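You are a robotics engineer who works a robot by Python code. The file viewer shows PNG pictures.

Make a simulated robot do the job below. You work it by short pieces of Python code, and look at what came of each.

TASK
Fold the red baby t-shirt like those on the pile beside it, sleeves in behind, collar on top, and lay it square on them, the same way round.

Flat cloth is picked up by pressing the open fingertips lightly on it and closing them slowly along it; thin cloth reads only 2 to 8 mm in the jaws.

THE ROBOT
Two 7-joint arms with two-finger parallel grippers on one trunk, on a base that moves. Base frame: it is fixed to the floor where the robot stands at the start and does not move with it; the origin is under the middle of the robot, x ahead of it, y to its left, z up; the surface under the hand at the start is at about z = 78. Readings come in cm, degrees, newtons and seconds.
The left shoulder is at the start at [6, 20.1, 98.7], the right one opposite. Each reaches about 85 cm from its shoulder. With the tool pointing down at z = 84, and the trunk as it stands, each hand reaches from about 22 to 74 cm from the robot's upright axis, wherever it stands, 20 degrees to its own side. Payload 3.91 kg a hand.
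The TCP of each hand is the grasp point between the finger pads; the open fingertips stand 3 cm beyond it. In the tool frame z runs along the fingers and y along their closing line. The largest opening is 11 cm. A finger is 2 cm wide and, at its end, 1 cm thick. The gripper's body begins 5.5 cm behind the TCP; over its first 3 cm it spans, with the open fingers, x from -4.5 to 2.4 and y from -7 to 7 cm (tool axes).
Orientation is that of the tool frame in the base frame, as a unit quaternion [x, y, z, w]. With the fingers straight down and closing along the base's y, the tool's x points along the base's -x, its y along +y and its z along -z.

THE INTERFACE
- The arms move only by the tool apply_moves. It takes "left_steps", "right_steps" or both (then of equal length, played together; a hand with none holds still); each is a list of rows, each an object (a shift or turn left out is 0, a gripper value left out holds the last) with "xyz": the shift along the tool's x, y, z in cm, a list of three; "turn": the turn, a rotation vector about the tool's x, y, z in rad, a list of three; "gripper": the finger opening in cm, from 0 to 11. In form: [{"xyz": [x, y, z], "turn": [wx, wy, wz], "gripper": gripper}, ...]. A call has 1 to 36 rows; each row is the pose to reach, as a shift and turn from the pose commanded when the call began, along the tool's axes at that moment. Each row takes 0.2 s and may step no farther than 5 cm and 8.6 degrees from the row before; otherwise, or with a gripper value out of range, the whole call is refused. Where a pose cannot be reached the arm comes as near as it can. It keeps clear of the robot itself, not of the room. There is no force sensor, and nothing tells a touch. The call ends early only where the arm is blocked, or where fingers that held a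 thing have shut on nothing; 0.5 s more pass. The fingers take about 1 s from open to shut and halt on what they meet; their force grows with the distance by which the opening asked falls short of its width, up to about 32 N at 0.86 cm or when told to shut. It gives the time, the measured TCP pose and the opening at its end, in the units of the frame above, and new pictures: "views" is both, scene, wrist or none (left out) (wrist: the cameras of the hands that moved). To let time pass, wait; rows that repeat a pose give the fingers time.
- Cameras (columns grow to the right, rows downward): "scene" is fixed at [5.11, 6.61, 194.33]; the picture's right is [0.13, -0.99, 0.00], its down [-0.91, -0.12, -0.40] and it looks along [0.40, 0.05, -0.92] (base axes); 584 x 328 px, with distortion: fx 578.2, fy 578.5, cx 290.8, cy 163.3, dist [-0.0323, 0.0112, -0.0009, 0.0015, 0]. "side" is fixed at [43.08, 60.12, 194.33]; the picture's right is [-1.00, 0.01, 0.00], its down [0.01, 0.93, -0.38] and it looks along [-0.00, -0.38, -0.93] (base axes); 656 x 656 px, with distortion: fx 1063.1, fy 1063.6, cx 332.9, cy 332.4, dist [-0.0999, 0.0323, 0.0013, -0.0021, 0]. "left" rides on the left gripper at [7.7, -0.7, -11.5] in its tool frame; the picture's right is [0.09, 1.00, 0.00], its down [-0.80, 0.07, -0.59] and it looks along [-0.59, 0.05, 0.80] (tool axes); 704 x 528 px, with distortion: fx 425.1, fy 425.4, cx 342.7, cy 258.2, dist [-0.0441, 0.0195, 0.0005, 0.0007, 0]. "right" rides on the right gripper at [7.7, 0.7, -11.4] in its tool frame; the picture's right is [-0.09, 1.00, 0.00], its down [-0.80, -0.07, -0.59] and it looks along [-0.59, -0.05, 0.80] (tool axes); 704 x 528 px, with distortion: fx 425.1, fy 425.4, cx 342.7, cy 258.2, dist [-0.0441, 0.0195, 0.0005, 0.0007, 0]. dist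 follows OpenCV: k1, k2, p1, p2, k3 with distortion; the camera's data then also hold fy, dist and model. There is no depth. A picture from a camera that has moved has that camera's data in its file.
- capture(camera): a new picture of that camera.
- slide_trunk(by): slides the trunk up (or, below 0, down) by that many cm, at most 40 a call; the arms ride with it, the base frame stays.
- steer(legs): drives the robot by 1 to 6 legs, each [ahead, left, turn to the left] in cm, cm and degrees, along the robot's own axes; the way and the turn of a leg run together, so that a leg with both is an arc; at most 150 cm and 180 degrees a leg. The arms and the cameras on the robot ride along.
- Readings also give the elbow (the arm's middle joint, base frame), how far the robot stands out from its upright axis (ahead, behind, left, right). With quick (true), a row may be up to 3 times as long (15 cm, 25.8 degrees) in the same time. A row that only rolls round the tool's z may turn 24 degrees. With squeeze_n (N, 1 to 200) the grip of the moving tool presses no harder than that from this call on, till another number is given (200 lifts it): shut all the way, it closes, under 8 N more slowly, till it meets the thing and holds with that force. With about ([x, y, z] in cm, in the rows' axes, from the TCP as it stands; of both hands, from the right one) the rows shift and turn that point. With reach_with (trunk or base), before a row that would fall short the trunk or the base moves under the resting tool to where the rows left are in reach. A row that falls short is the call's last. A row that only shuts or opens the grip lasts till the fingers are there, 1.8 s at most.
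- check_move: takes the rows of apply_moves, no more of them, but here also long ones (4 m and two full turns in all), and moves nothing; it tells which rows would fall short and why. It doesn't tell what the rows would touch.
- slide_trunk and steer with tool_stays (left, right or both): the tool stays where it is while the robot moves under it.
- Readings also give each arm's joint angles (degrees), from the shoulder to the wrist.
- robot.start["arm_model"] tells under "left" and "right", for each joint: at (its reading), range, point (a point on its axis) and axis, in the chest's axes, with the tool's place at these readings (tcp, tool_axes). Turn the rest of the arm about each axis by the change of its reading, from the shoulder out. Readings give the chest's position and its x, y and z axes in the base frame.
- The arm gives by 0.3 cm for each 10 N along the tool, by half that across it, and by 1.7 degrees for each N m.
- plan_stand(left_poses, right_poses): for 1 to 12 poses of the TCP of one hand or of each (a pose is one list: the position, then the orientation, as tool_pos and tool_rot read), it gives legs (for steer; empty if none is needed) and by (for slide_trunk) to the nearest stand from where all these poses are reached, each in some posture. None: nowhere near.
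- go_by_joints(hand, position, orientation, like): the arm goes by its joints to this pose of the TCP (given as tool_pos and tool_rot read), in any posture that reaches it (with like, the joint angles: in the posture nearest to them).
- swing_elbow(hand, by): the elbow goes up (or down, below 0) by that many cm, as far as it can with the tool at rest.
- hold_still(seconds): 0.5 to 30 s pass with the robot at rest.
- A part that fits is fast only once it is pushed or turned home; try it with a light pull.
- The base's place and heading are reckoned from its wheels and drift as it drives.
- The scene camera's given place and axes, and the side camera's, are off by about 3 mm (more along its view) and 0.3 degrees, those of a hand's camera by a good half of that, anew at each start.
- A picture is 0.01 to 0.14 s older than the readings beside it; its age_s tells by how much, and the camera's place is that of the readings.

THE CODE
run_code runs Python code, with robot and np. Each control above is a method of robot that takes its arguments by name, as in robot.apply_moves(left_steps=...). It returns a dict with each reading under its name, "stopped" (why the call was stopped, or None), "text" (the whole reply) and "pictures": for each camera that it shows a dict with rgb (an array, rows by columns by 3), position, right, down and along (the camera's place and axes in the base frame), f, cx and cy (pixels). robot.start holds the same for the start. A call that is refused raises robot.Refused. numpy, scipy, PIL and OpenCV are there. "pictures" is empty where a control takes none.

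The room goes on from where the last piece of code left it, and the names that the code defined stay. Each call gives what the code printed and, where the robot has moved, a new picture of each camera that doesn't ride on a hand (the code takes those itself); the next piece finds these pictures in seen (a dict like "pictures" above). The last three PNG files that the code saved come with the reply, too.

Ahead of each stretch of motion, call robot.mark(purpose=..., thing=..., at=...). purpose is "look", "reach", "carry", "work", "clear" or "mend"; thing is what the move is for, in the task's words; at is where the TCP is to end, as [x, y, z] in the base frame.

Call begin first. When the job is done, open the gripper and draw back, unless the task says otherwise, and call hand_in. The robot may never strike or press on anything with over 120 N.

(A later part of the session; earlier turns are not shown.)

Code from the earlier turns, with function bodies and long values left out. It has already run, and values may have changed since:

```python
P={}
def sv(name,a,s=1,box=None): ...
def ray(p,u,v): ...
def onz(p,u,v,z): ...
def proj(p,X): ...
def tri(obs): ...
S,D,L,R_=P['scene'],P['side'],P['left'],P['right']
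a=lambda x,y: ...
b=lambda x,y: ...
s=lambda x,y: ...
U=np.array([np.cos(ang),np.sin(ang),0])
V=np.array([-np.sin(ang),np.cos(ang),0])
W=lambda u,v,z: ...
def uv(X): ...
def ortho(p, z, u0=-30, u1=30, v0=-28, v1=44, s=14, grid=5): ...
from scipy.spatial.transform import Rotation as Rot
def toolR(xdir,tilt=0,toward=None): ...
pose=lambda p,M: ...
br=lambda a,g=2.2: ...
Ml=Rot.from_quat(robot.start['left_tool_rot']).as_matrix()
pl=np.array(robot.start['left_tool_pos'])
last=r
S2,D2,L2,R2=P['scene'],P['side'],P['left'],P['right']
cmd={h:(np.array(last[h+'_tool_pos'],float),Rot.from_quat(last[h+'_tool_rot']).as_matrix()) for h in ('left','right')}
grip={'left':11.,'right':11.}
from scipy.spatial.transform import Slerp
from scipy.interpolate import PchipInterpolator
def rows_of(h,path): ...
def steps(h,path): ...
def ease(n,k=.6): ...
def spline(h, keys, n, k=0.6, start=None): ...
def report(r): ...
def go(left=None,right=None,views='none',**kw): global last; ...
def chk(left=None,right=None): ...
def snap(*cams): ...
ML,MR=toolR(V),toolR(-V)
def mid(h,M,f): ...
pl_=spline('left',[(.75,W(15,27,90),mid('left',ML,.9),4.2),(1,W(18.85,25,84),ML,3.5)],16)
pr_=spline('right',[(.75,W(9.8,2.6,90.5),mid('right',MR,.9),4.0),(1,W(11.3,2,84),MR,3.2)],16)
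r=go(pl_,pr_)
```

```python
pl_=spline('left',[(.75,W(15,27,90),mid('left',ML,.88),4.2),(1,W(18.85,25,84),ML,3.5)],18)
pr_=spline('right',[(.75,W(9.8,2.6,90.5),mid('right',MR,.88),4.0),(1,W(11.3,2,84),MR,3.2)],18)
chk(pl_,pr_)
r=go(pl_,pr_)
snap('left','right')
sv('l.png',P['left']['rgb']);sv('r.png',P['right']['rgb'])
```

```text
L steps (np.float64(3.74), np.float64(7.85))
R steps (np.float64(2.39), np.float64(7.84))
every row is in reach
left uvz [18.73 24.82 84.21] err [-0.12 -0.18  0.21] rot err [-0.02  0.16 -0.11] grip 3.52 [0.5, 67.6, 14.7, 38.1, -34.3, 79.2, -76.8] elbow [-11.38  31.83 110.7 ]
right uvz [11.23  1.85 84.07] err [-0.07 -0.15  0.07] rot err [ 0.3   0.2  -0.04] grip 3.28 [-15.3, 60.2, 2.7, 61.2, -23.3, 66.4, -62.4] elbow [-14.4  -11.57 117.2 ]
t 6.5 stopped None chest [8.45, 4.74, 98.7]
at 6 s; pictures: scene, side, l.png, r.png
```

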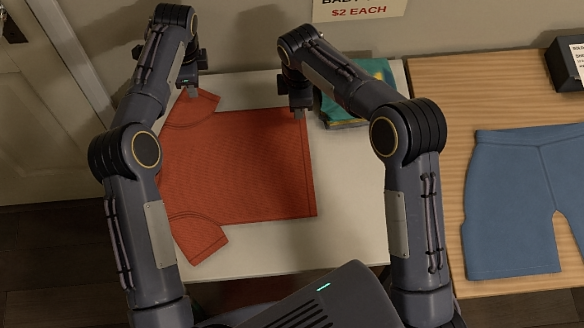

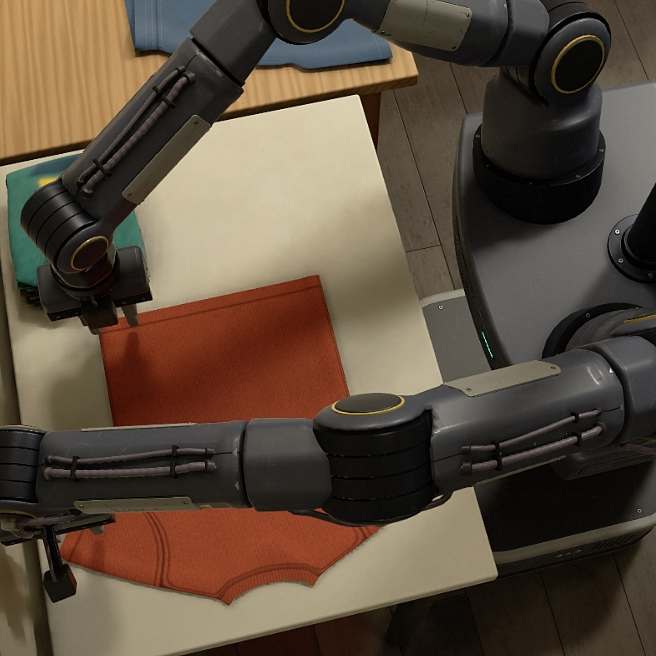

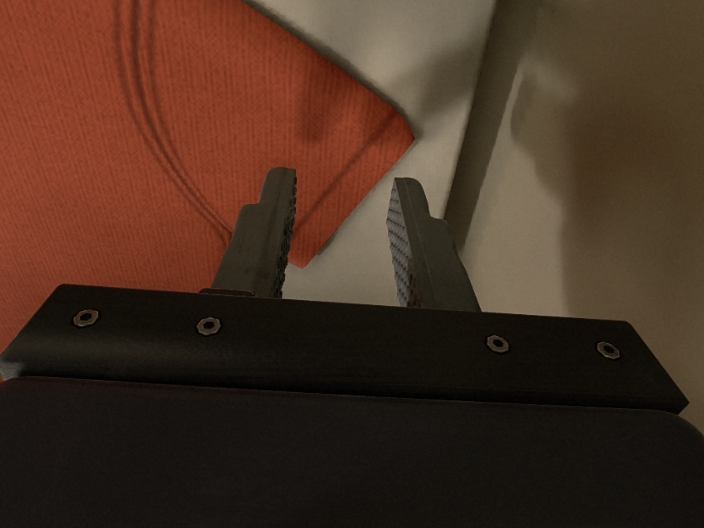

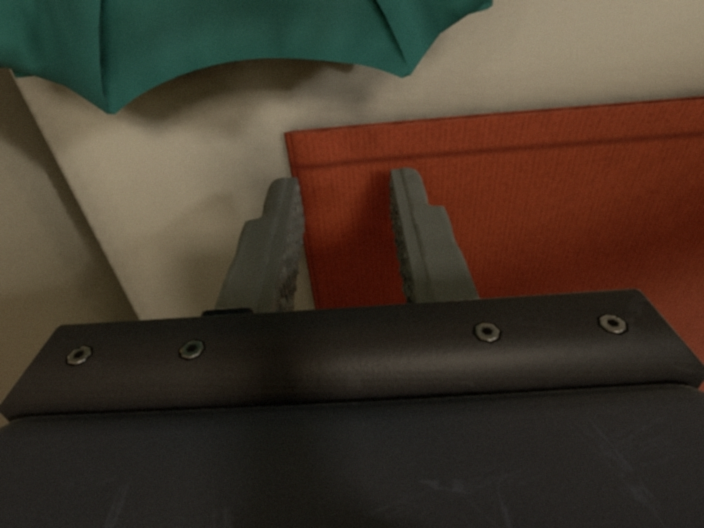

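```python
L3,R3=P['left'],P['right']
def sync():
    r=robot.capture(camera='scene')
    for h in ('left','right'): cmd[h]=(np.array(r[h+'_tool_pos'],float),Rot.from_quat(r[h+'_tool_rot']).as_matrix())
X,e=tri([(R3,285,132),(R2,306,213)]);print('hem',uv(X),e)
X,e=tri([(R3,285,132),(D,98,322.5)]);print('hem',uv(X),e)
X,e=tri([(L3,303,268),(R2,464,229)]);print('cuff lo',uv(X),e)
X,e=tri([(L3,303,268),(D,89,482)]);print('cuff lo',uv(X),e)
X,e=tri([(L3,415,138),(D,59,554)]);print('cuff hi',uv(X),e)
for z in (78,78.4,78.8):
    print(z,uv(onz(L3,415,138,z)),uv(onz(L3,303,268,z)),uv(onz(R3,285,132,z)), 'table edge',uv(onz(L3,495,0,z)),uv(onz(L3,447,215,z)),uv(onz(R3,15,80,z)),uv(onz(R3,138,315,z)))
print('pile collar',uv(tri([(R3,111,114),s(207,692)])[0]),uv(tri([(R3,407,77),s(490,619)])[0]))
for h,p,qs in (('left',L3,[(295,168),(395,177)]),('right',R3,[(297,178),(391,169)])):
    M=Rot.from_quat(last[h+'_tool_rot']).as_matrix();p0=np.array(last[h+'_tool_pos'])
    for q in qs:
        o,d=ray(p,*q);o=M.T@(o-p0);d=M.T@d;print(h,o+d*(3-o[2])/d[2])
sv('a.png',L3['rgb'],4,(250,60,460,290));sv('b.png',R3['rgb'],4,(240,90,440,230))
```

```text
hem [13.51  0.17 77.98] [0.04, 0.04]
hem [13.41 -0.09 78.63] [0.04, 0.04]
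cuff lo [17.13 19.11 78.53] [0.04, 0.04]
cuff lo [17.28 18.8  78.3 ] [0.15, 0.15]
cuff hi [22.08 25.63 76.69] [0.13, 0.13]
78 [21.68 26.11 78.  ] [17.13 18.66 78.  ] [13.47  0.14 78.  ] table edge [23.6  31.46 78.  ] [23.91 22.49 78.  ] [23.87 -3.01 78.  ] [23.75 10.01 78.  ]
78.4 [21.59 26.26 78.4 ] [17.15 18.97 78.4 ] [13.4  -0.01 78.4 ] table edge [23.48 31.48 78.4 ] [23.78 22.71 78.4 ] [23.57 -3.08 78.4 ] [23.45  9.64 78.4 ]
78.8 [21.51 26.4  78.8 ] [17.18 19.28 78.8 ] [13.34 -0.15 78.8 ] table edge [23.35 31.51 78.8 ] [23.65 22.94 78.8 ] [23.26 -3.15 78.8 ] [23.15  9.27 78.8 ]
pile collar [17.48 -2.8  83.45] [ 9.09 -3.07 83.72]
left [ 0.94 -1.86  3.  ]
left [0.91 1.83 3.  ]
right [ 1.02 -1.58  3.  ]
right [1.08 1.92 3.  ]
at 6 s; pictures: a.png, b.png
```

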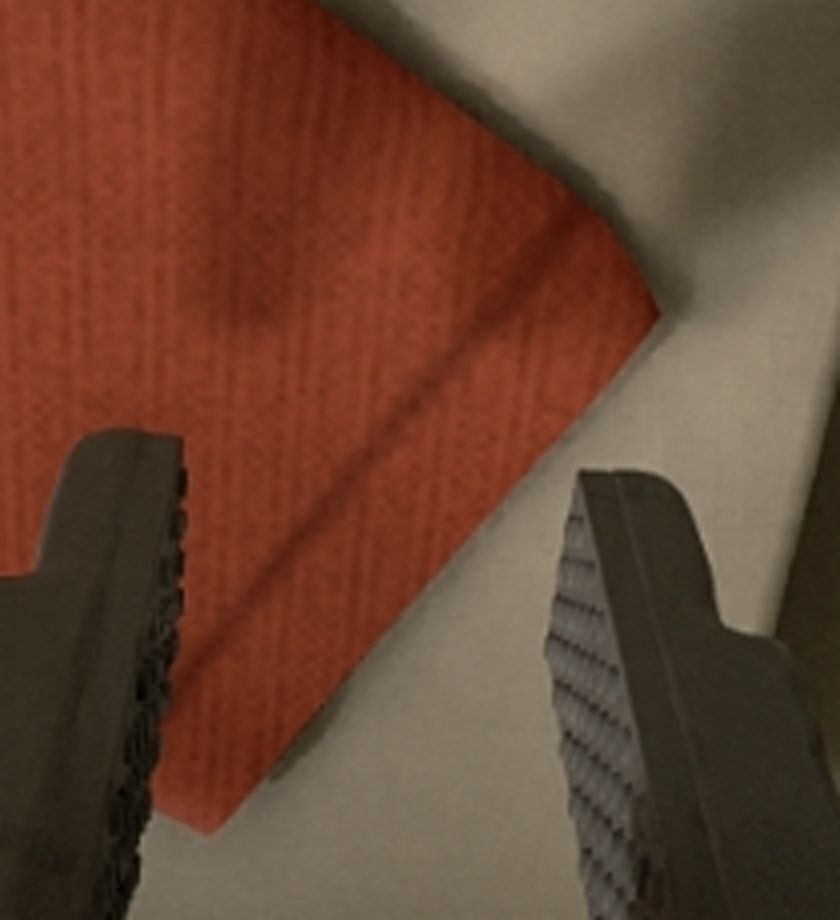

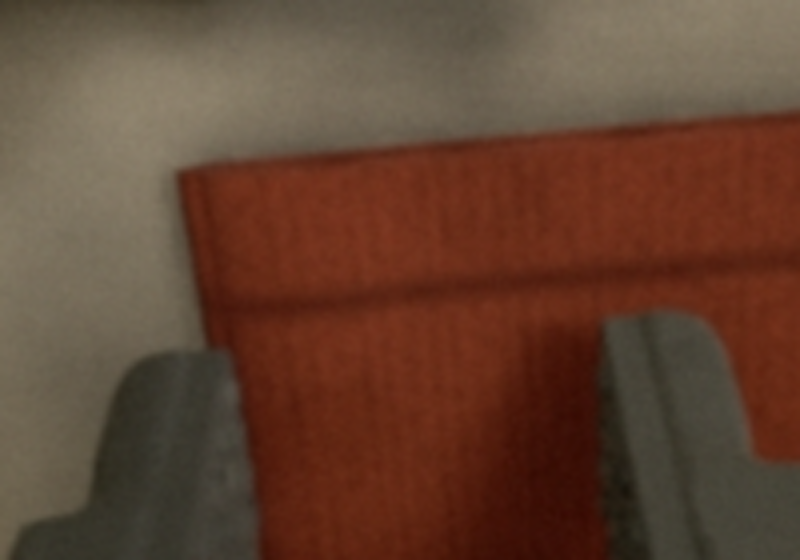

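```python
sync()
pl_=spline('left',[(1,W(18.75,24.9,80.9),ML,3.5)],5,k=1)
pr_=spline('right',[(1,W(11.3,1.9,80.9),MR,3.2)],5,k=1)
r=go(pl_,pr_)
snap('left','right')
sv('l.png',P['left']['rgb'],2,(180,40,520,320));sv('r.png',P['right']['rgb'],2,(180,40,520,320))
```

```text
Traceback (most recent call last):
  File "code11", line 2, in <module>
    sync()
    ~~~~^^
  File "code10", line 5, in sync
    for h in ('left','right'): cmd[h]=(np.array(r[h+'_tool_pos'],float),Rot.from_quat(r[h+'_tool_rot']).as_matrix())
                                                ~^^^^^^^^^^^^^^^
KeyError: 'left_tool_pos'
at 6 s; pictures: none, as the robot has not moved
```

```python
def sync():
    for h in ('left','right'): cmd[h]=(np.array(last[h+'_tool_pos'],float),Rot.from_quat(last[h+'_tool_rot']).as_matrix())
sync()
pl_=spline('left',[(1,W(18.75,24.9,80.9),ML,3.5)],5,k=1)
pr_=spline('right',[(1,W(11.3,1.9,80.9),MR,3.2)],5,k=1)
r=go(pl_,pr_)
snap('left','right')
sv('l.png',P['left']['rgb'],2,(180,40,520,320));sv('r.png',P['right']['rgb'],2,(180,40,520,320))
```

```text
left uvz [18.76 24.93 81.19] err [0.01 0.03 0.29] rot err [-0.    0.   -0.11] grip 3.52 [1.5, 70.0, 14.2, 38.7, -34.5, 76.0, -76.7] elbow [-10.85  31.92 109.3 ]
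right uvz [11.29  1.93 81.27] err [-0.01  0.03  0.37] rot err [-0.25  0.05 -0.04] grip 2.88 [-14.8, 63.1, 2.2, 61.1, -23.9, 63.7, -62.0] elbow [-13.58 -11.14 115.8 ]
t 8.3 stopped None chest [8.34, 4.71, 98.71]
at 8 s; pictures: scene, side, l.png, r.png
```

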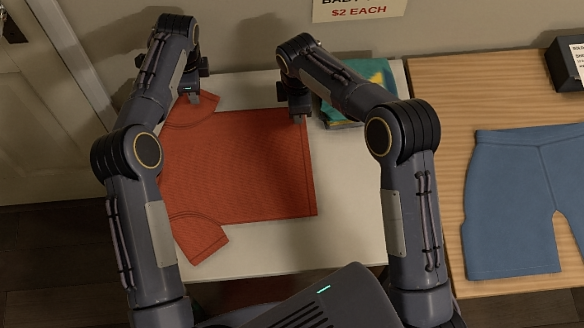

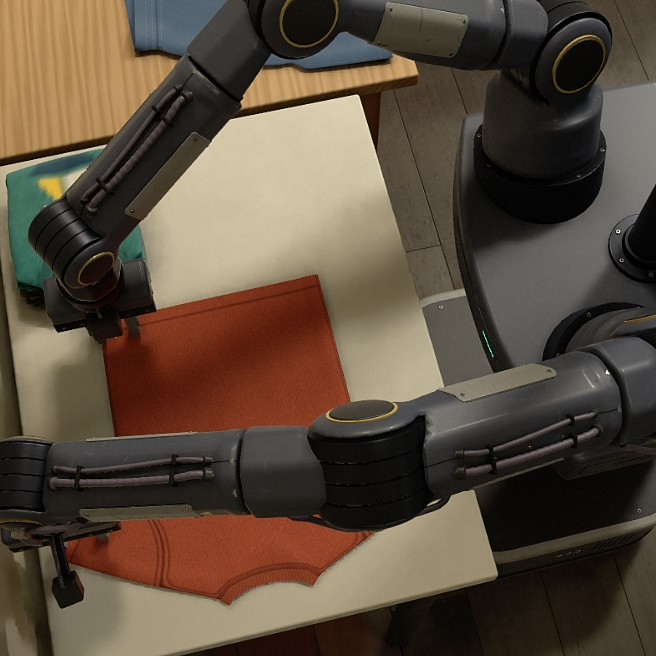

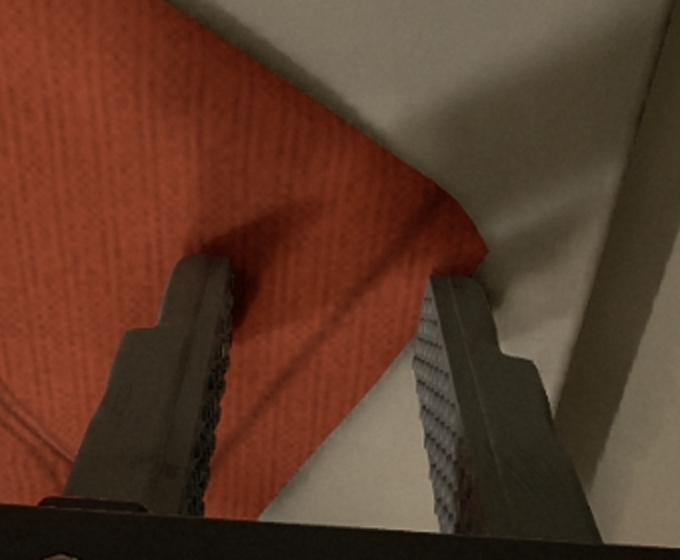

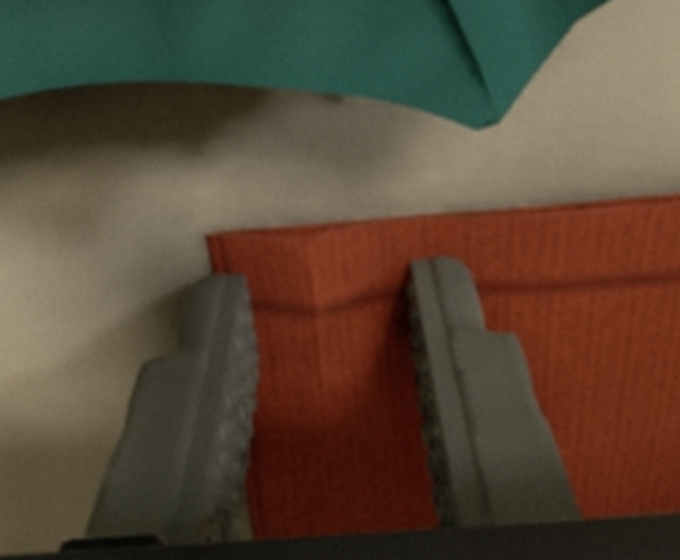

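```python
def pinch_path(h,g0,n,shift,z):
    p0,M=cmd[h];out=[]
    gs=np.linspace(g0,0,n+1)[1:]
    for g in gs:
        f=min(1,(g0-g)/(g0-.5));p=p0+shift*f;p=np.array([p[0],p[1],z]);out.append((p,M,float(g)))
    return out+[out[-1]]
robot.mark(purpose='reach',thing='far sleeve and hem corner of the red t-shirt',at=list(map(float,W(17.3,24.9,81.2))))
pl_=pinch_path('left',3.5,7,-1.45*U,81.0);pr_=pinch_path('right',2.88,7,-1.15*U,81.05)
r=go(pl_,pr_)
snap('left','right')
sv('l.png',P['left']['rgb'],2,(130,20,570,320));sv('r.png',P['right']['rgb'],2,(130,20,570,320))
```

```text
left uvz [17.36 24.94 81.2 ] err [0.06 0.04 0.2 ] rot err [-0.05 -0.25 -0.04] grip 0.36 [2.3, 66.4, 14.1, 46.1, -34.6, 72.6, -74.5] elbow [-11.65  32.92 111.  ]
right uvz [10.19  1.94 81.31] err [0.04 0.04 0.26] rot err [ 0.13 -0.39 -0.11] grip 0.36 [-15.2, 61.0, 1.9, 65.4, -24.2, 61.2, -60.6] elbow [-14.16 -11.42 116.8 ]
t 10.5 stopped None chest [8.39, 4.73, 98.7]
at 11 s; pictures: scene, side, l.png, r.png
```

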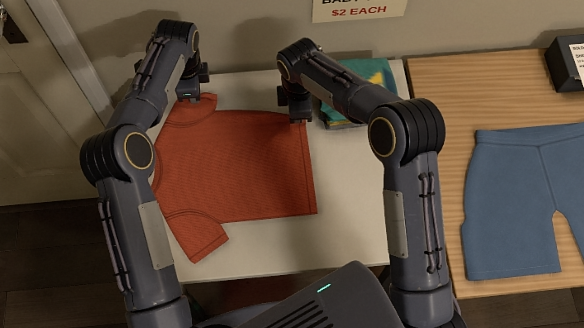

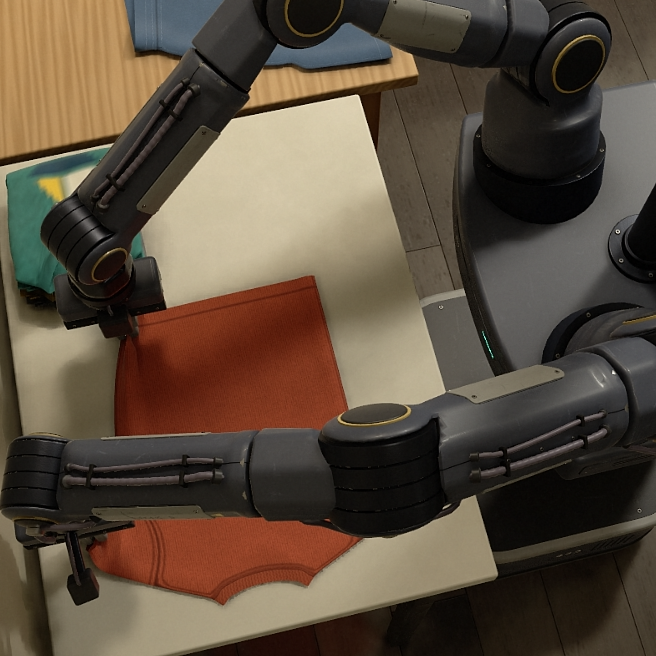

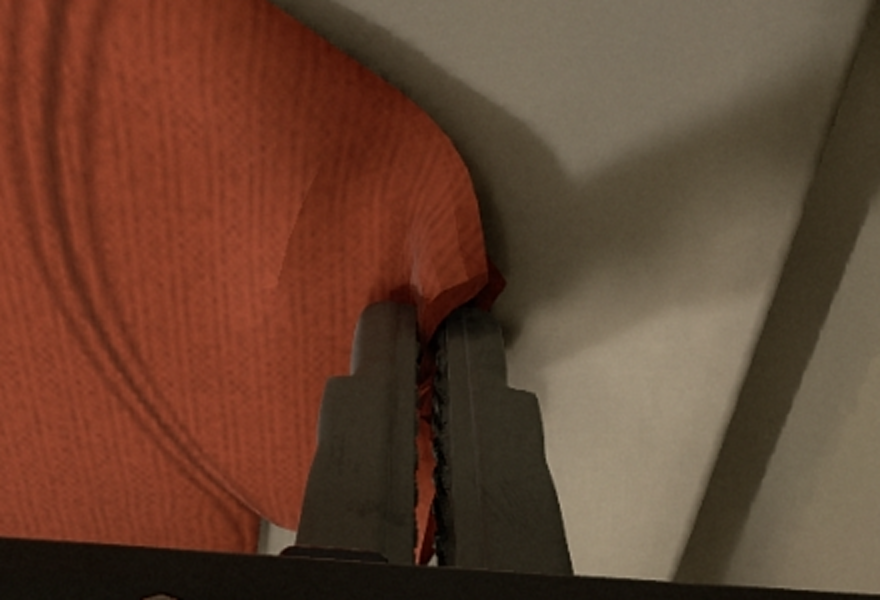

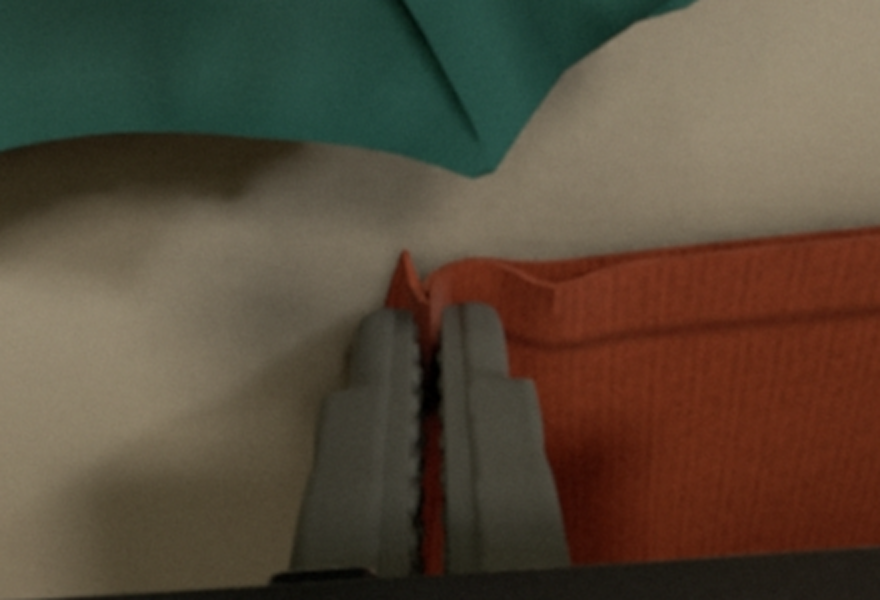

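```python
snap('side','scene')
print([uv(onz(P['side'],*q,78.3)) for q in [(313.5,276),(308,587),(223,605)]],'was',[uv(onz(D,*q,78.3)) for q in [(319,275),(313.5,586),(229,605)]])
sv('a.png',ortho(P['side'],78.3,-25,25,-5,40,20));sv('b.png',ortho(P['scene'],78.3,-25,25,-5,40,20))
```

```text
[array([-12.77,  -0.24,  78.3 ]), array([-3.9 , 35.67, 78.3 ]), array([ 5.4 , 35.44, 78.3 ])] was [array([-13.45,  -0.21,  78.3 ]), array([-4.5, 35.7, 78.3]), array([ 4.78, 35.59, 78.3 ])]
at 11 s; pictures: a.png, b.png
```

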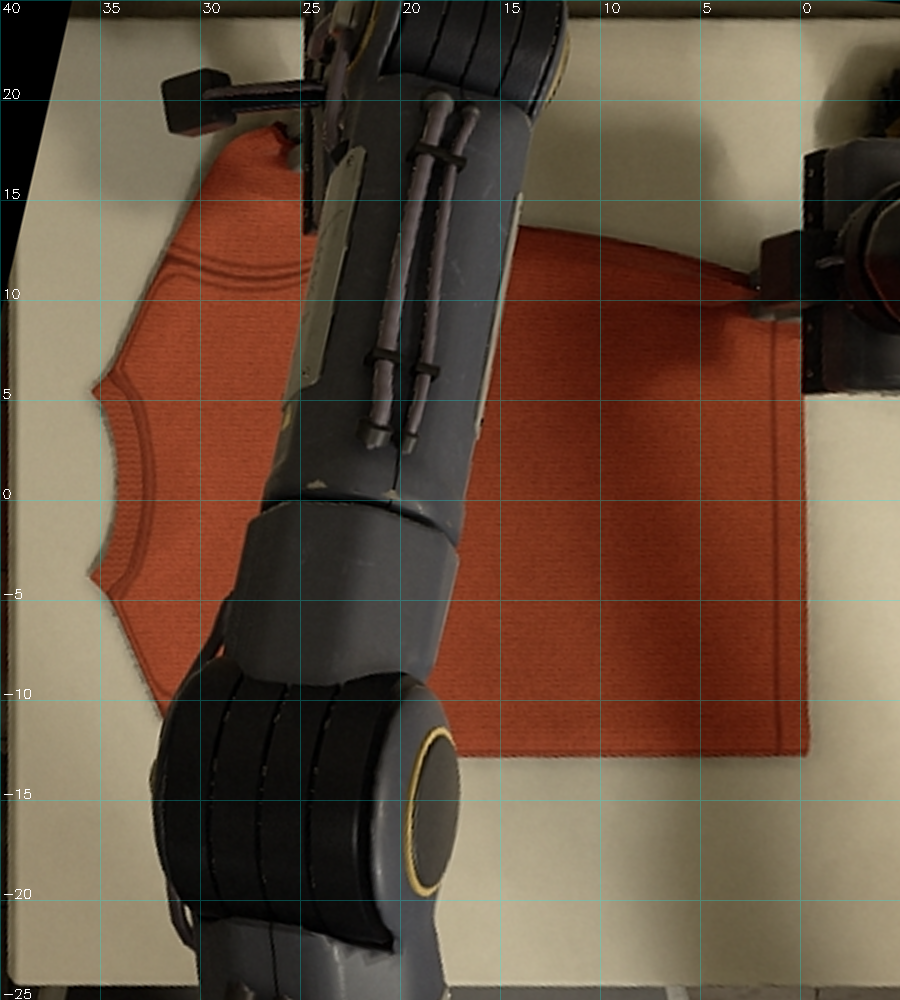

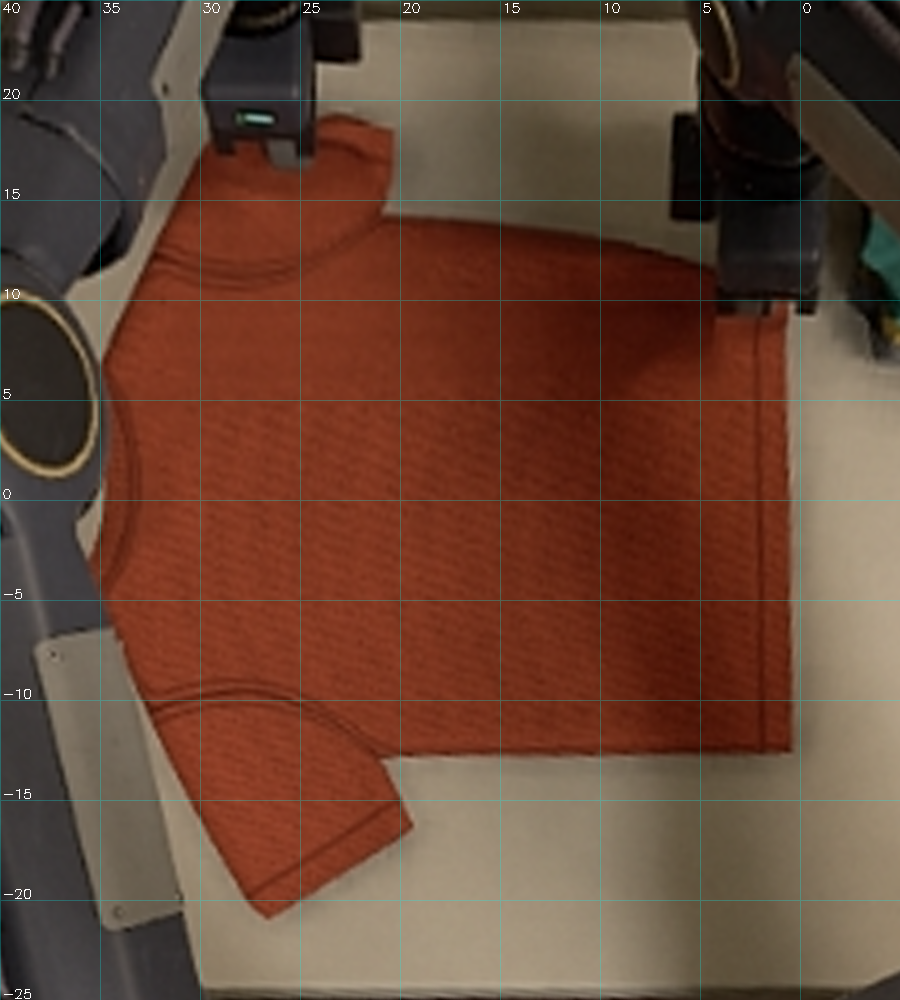

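```python
def tcp(tip,M): return tip-3*M[:,2]
def arc(h,xdir,tip1,hf,tilt1,toward,n,tilt0=0):
    p0,M0=cmd[h];t0=p0+3*M0[:,2];t0[2]=max(t0[2],78.25);out=[]
    r=np.linalg.norm((tip1-t0)[:2])/2
    for s_ in ease(n,.6):
        ph=np.pi*s_;f=(1-np.cos(ph))/2
        t=t0+(tip1-t0)*f;t[2]=t0[2]+hf*r*np.sin(ph)+(tip1[2]-t0[2])*s_
        M=toolR(xdir,tilt0+(tilt1-tilt0)*min(1,s_*1.15),toward)
        out.append((tcp(t,M),M,0.))
    return out
pl_=arc('left',V,W(-1.5,24.9,79.9),.85,42,-U,18);pr_=arc('right',-V,W(5.5,1.95,79.8),.95,45,-U,18)
chk(pl_,pr_)
robot.mark(purpose='work',thing='far side and sleeve of the red t-shirt',at=list(map(float,pl_[-1][0])))
r=go(pl_,pr_)
snap('left','right','side','scene')
sv('l.png',P['left']['rgb']);sv('r.png',P['right']['rgb']);sv('a.png',np.hstack([ortho(P['side'],78.8,-25,25,-5,40,14),ortho(P['scene'],78.8,-25,25,-5,40,14)]))
```

```text
L steps (np.float64(2.36), np.float64(3.59))
R steps (np.float64(0.73), np.float64(3.85))
every row is in reach
left uvz [-3.59 24.9  81.98] err [-0.09 -0.   -0.15] rot err [ 0.07 -0.28  0.1 ] grip 0.32 [1.3, 33.3, 5.9, 134.5, -146.0, 36.9, 48.3] elbow [-24.1   37.26 125.1 ]
right uvz [ 3.33  2.01 81.93] err [-0.05  0.06  0.01] rot err [-0.59  0.09  0.16] grip 0.32 [-69.7, 73.5, -61.2, 115.1, -38.6, -18.7, -6.1] elbow [-31.4   12.15 118.1 ]
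t 15.0 stopped None chest [8.31, 4.77, 98.69]
at 15 s; pictures: scene, side, l.png, r.png, a.png
```

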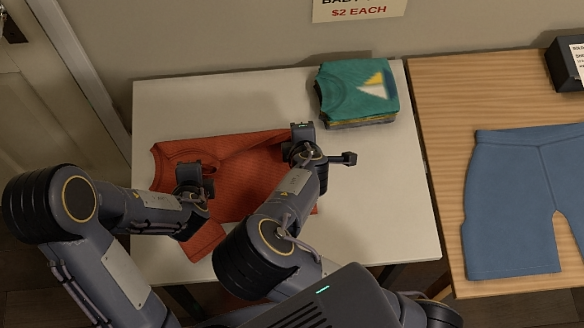

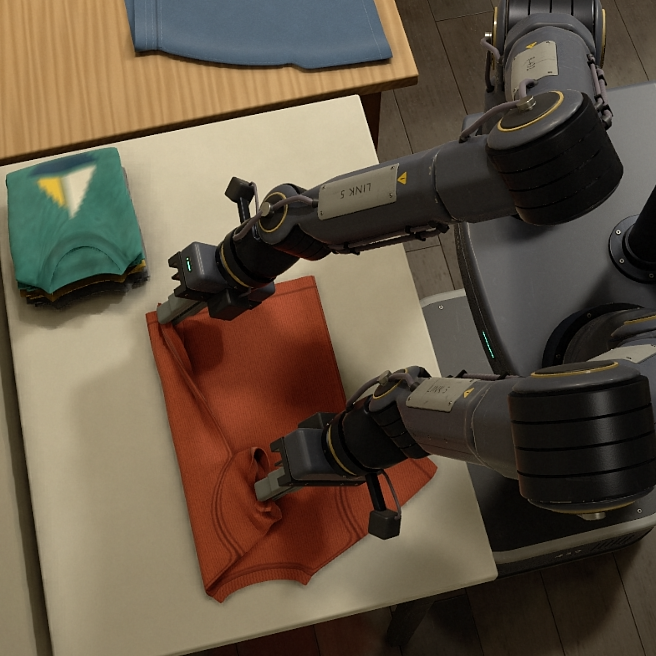

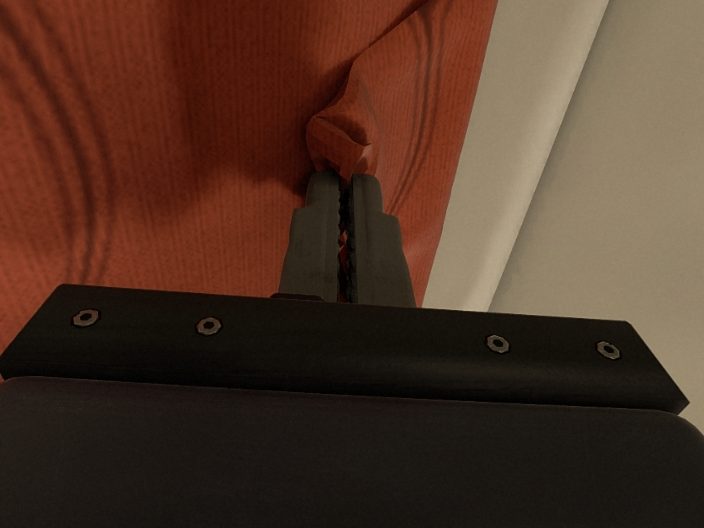

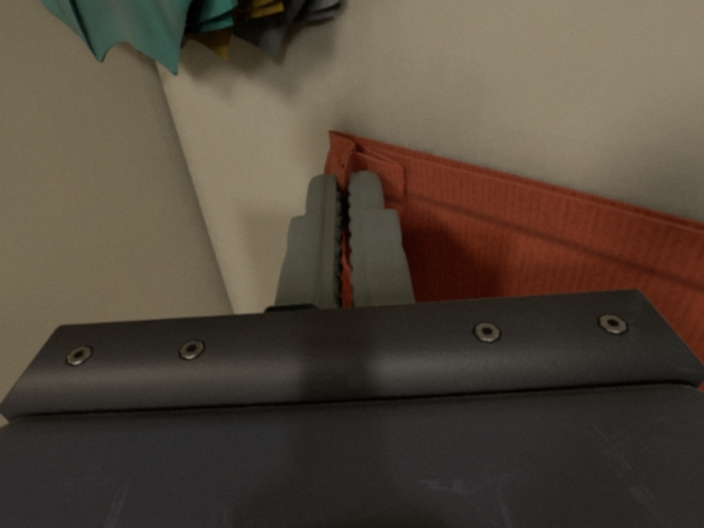

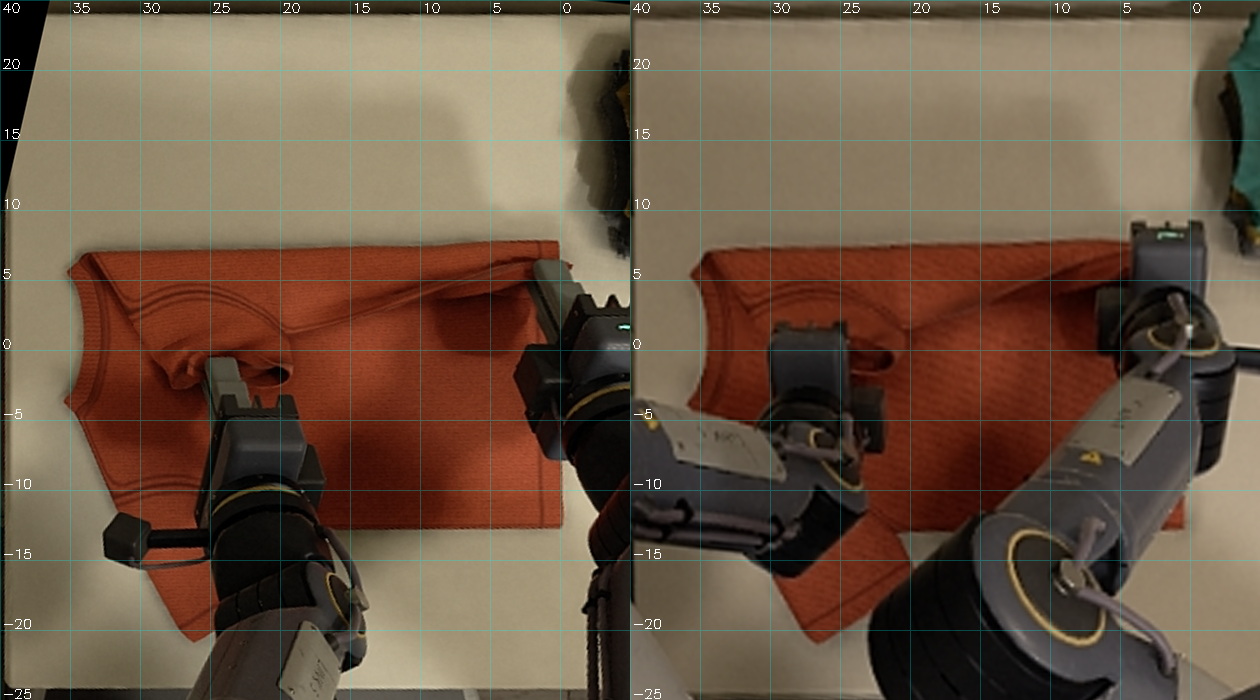

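```python
sv('a.png',P['side']['rgb'],4,(130,270,330,470));sv('b.png',P['side']['rgb'],4,(160,420,360,620));sv('c.png',br(P['right']['rgb'],1.4),5,(290,110,470,260))
print([uv(onz(P['side'],*q,78.6)) for q in [(146,314),(178,460),(205,590)]])
print([uv(onz(P['left'],*q,78.6)) for q in [(497,2),(422,305)]],uv(onz(P['right'],330,131,78.8)))
```

```text
[array([ 7.71,  0.14, 78.6 ]), array([ 7.18, 18.6 , 78.6 ]), array([ 6.96, 33.49, 78.6 ])]
[array([ 7.89, 31.31, 78.6 ]), array([ 8.42, 12.8 , 78.6 ])] [ 6.93 -0.07 78.8 ]
at 15 s; pictures: a.png, b.png, c.png
```

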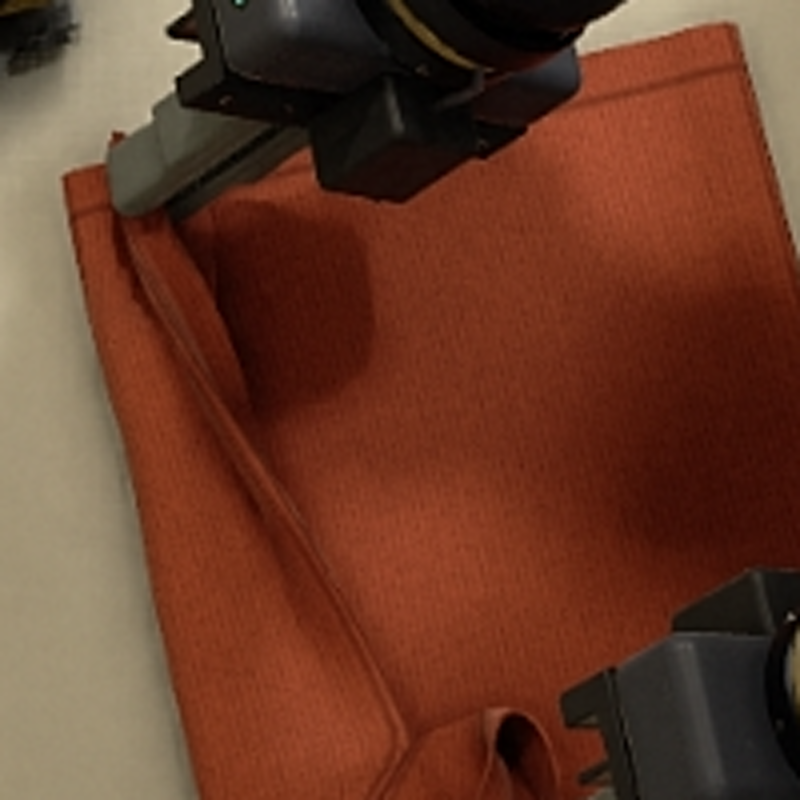

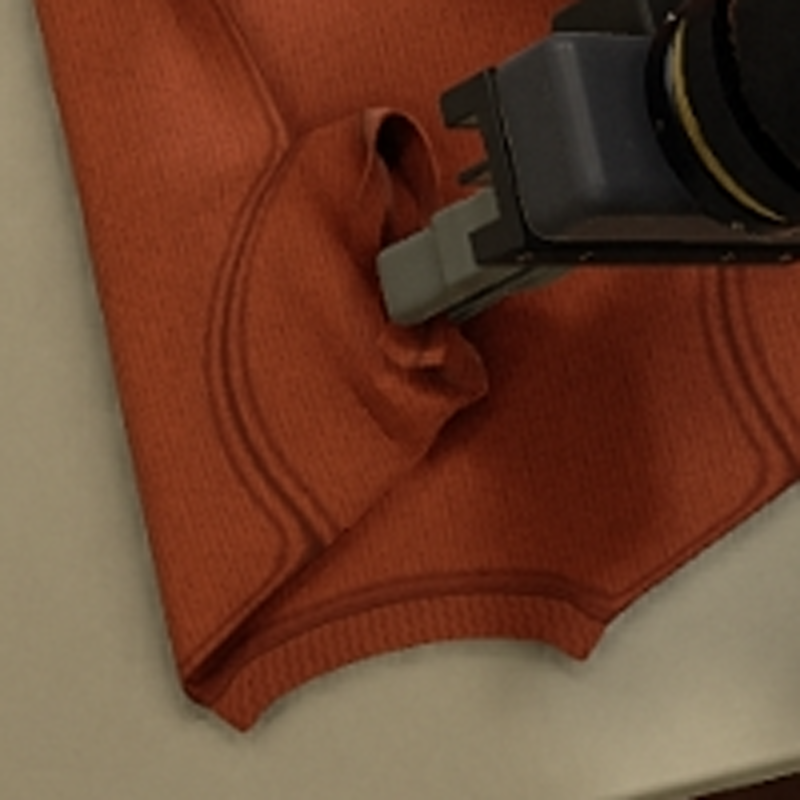

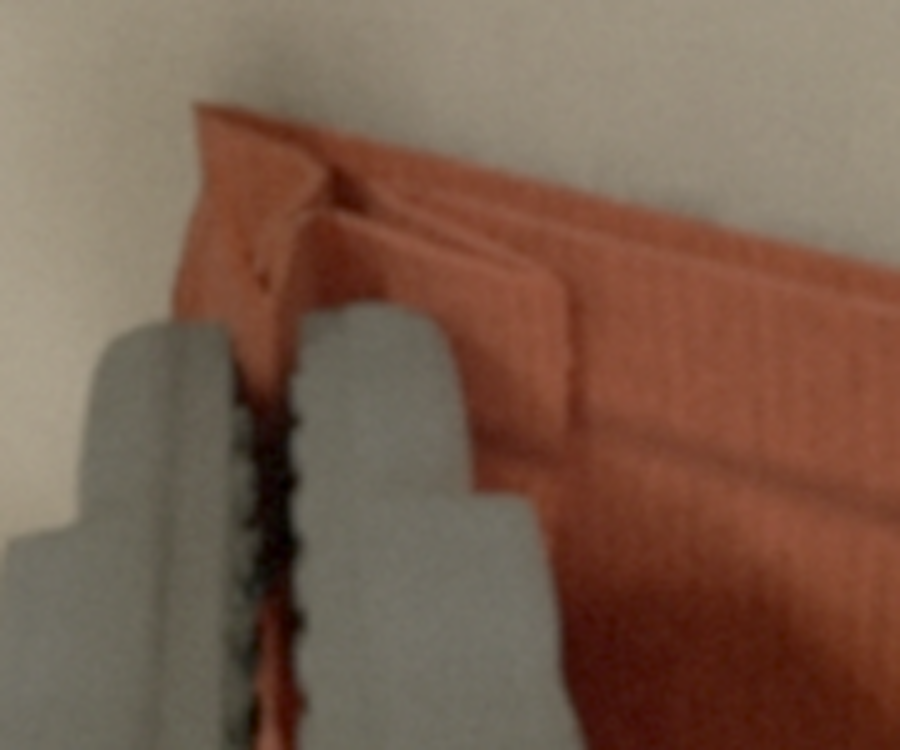

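```python
def tk(s_,u,v,z,xdir,tilt,toward,g):
    M=toolR(xdir,tilt,toward);return (s_,tcp(W(u,v,z),M),M,g)
pl_=spline('left',[tk(.25,1.8,24.9,83.4,V,36,-U,0),tk(.5,6.8,24.9,85.6,V,30,-U,0),tk(.75,3.0,24.9,83.8,V,35,-U,0),tk(1,.6,24.9,80.0,V,40,-U,0)],16,k=.4)
chk(pl_)
robot.mark(purpose='mend',thing='far sleeve of the red t-shirt',at=list(map(float,pl_[-1][0])))
r=go(pl_)
snap('left','right','side','scene')
print([uv(onz(P['side'],*q,78.6)) for q in [(146,314),(178,460),(205,590)]])
sv('l.png',P['left']['rgb']);sv('a.png',np.hstack([ortho(P['side'],78.8,-25,25,-5,40,14),ortho(P['scene'],78.8,-25,25,-5,40,14)]))
```

```text
L steps (np.float64(2.11), np.float64(1.84))
every row is in reach
left uvz [-1.39 24.94 82.15] err [-0.06  0.04 -0.15] rot err [ 0.04 -0.27  0.09] grip 0.32 [-4.3, 33.4, -0.4, 129.3, -141.8, 29.5, 45.6] elbow [-24.08  35.51 125.7 ]
right uvz [ 3.34  1.94 81.88] err [-0.04 -0.01 -0.04] rot err [-0.05 -0.29  0.01] grip 0.32 [-69.8, 74.2, -61.7, 115.5, -37.6, -19.9, -6.2] elbow [-31.43  12.46 117.8 ]
t 18.8 stopped None chest [8.31, 4.77, 98.69]
[array([ 7.71,  0.14, 78.6 ]), array([ 7.18, 18.6 , 78.6 ]), array([ 6.96, 33.49, 78.6 ])]
at 19 s; pictures: scene, side, l.png, a.png
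```

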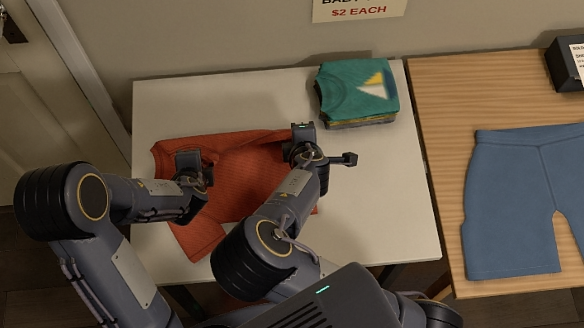

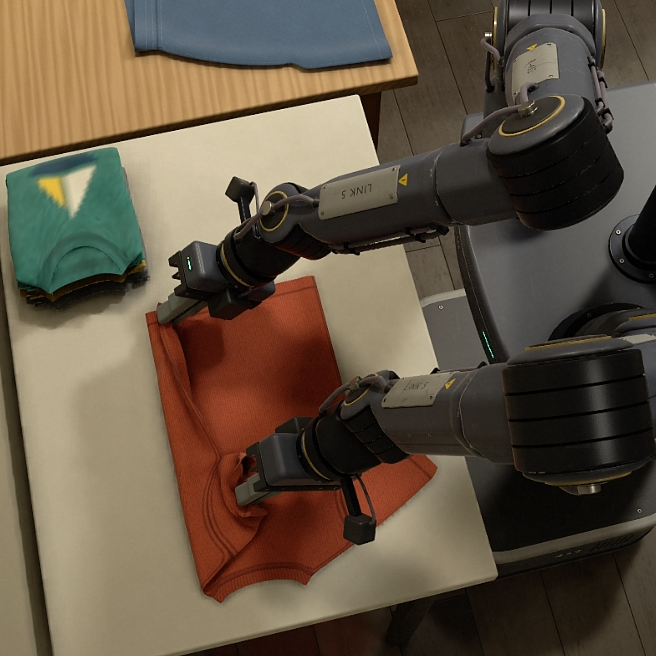

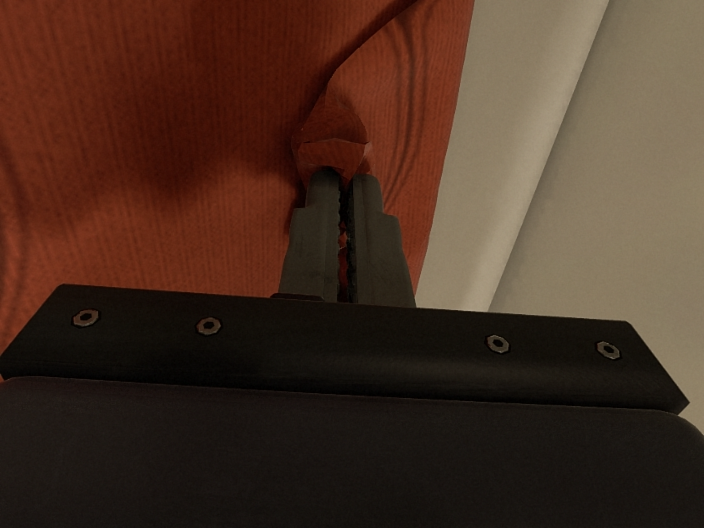

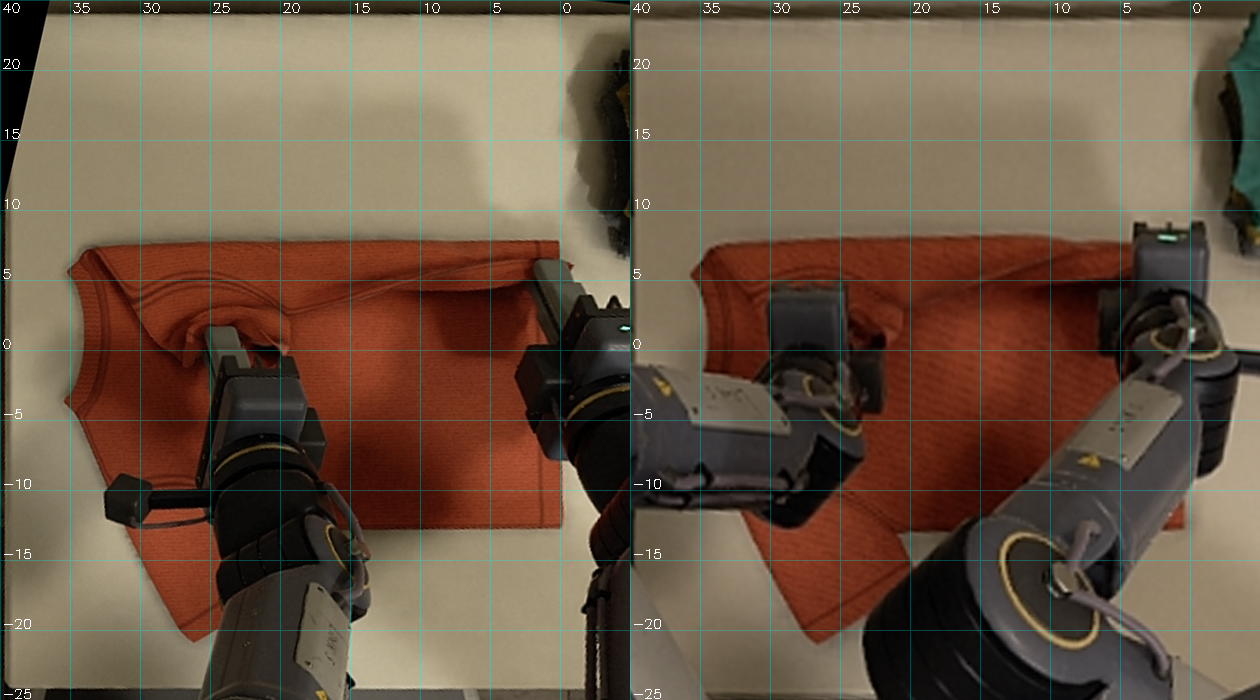

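```python
def tipof(h): p,M=cmd[h];return uv(p+3*M[:,2])
def rel(h,xdir,tilt,toward,sg,dist,n1=3,n2=7,g=1.6,dz=.15,tilt1=None):
    t=tipof(h);out=[];M=cmd[h][1]
    for i in range(n1):
        out.append((tcp(W(t[0],t[1],t[2]+dz*(i+1)/n1),M),M,g))
    for s_ in np.arange(1,n2+1)/n2:
        M=toolR(xdir,tilt+((tilt1 if tilt1 is not None else tilt)-tilt)*s_,toward)
        out.append((tcp(W(t[0]+sg*dist*s_,t[1],t[2]+dz),M),M,g))
    return out
pl_=rel('left',V,40,-U,-1,6,dz=0,tilt1=30);pr_=rel('right',-V,45,-U,-1,5.5,dz=.05,tilt1=35)
pl_+=spline('left',[tk(.4,-10,25,83,V,17,-U,2.5),(1,W(-17.5,25,86),ML,3.5)],9,start=pl_[-1],k=.3)
pr_+=spline('right',[tk(.4,-4.5,2,83,-V,20,-U,2.5),(1,W(-10.4,2,86),MR,3.2)],9,start=pr_[-1],k=.3)
chk(pl_,pr_)
```

```text
L steps (np.float64(1.5), np.float64(3.97))
R steps (np.float64(1.55), np.float64(4.61))
every row is in reach
at 19 s; pictures: scene, side
```

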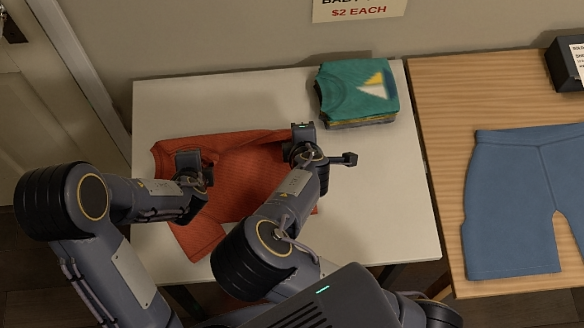

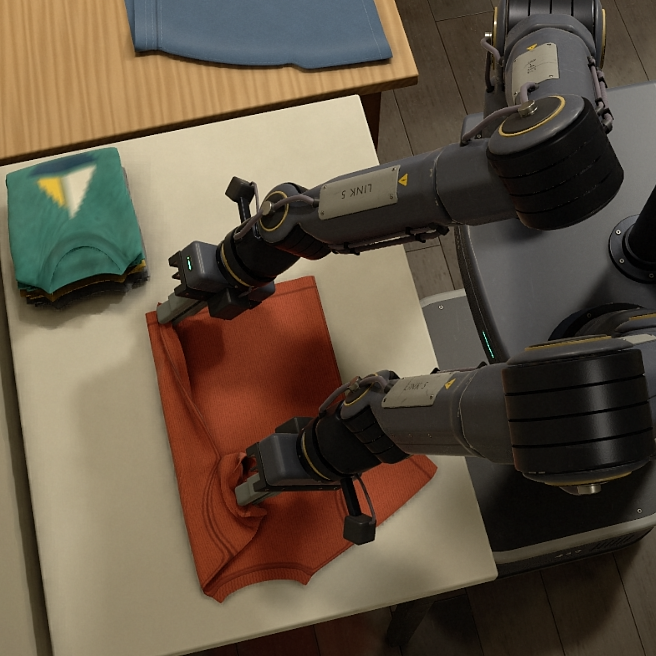

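```python
robot.mark(purpose='clear',thing='far side and sleeve of the red t-shirt',at=list(map(float,pl_[9][0])))
r=go(pl_[:10],pr_[:10])
snap('left','right','side','scene')
sv('l.png',P['left']['rgb']);sv('r.png',P['right']['rgb']);sv('a.png',np.hstack([ortho(P['side'],78.8,-25,25,-5,40,14),ortho(P['scene'],78.8,-25,25,-5,40,14)]))
```

```text
left uvz [-6.96 24.91 82.41] err [-0.06  0.01 -0.19] rot err [-0.06 -0.19  0.14] grip 1.64 [-15.6, 27.3, -10.8, 134.3, -122.3, 19.1, 31.6] elbow [-27.7   33.56 128.4 ]
right uvz [-1.78  1.97 82.23] err [-0.06  0.02 -0.08] rot err [-0.29 -0.15  0.14] grip 1.64 [-66.7, 57.9, -50.6, 119.9, -49.3, -6.3, -6.1] elbow [-31.36   5.48 124.6 ]
t 26.2 stopped None chest [8.31, 4.76, 98.7]
at 26 s; pictures: scene, side, l.png, r.png, a.png
```

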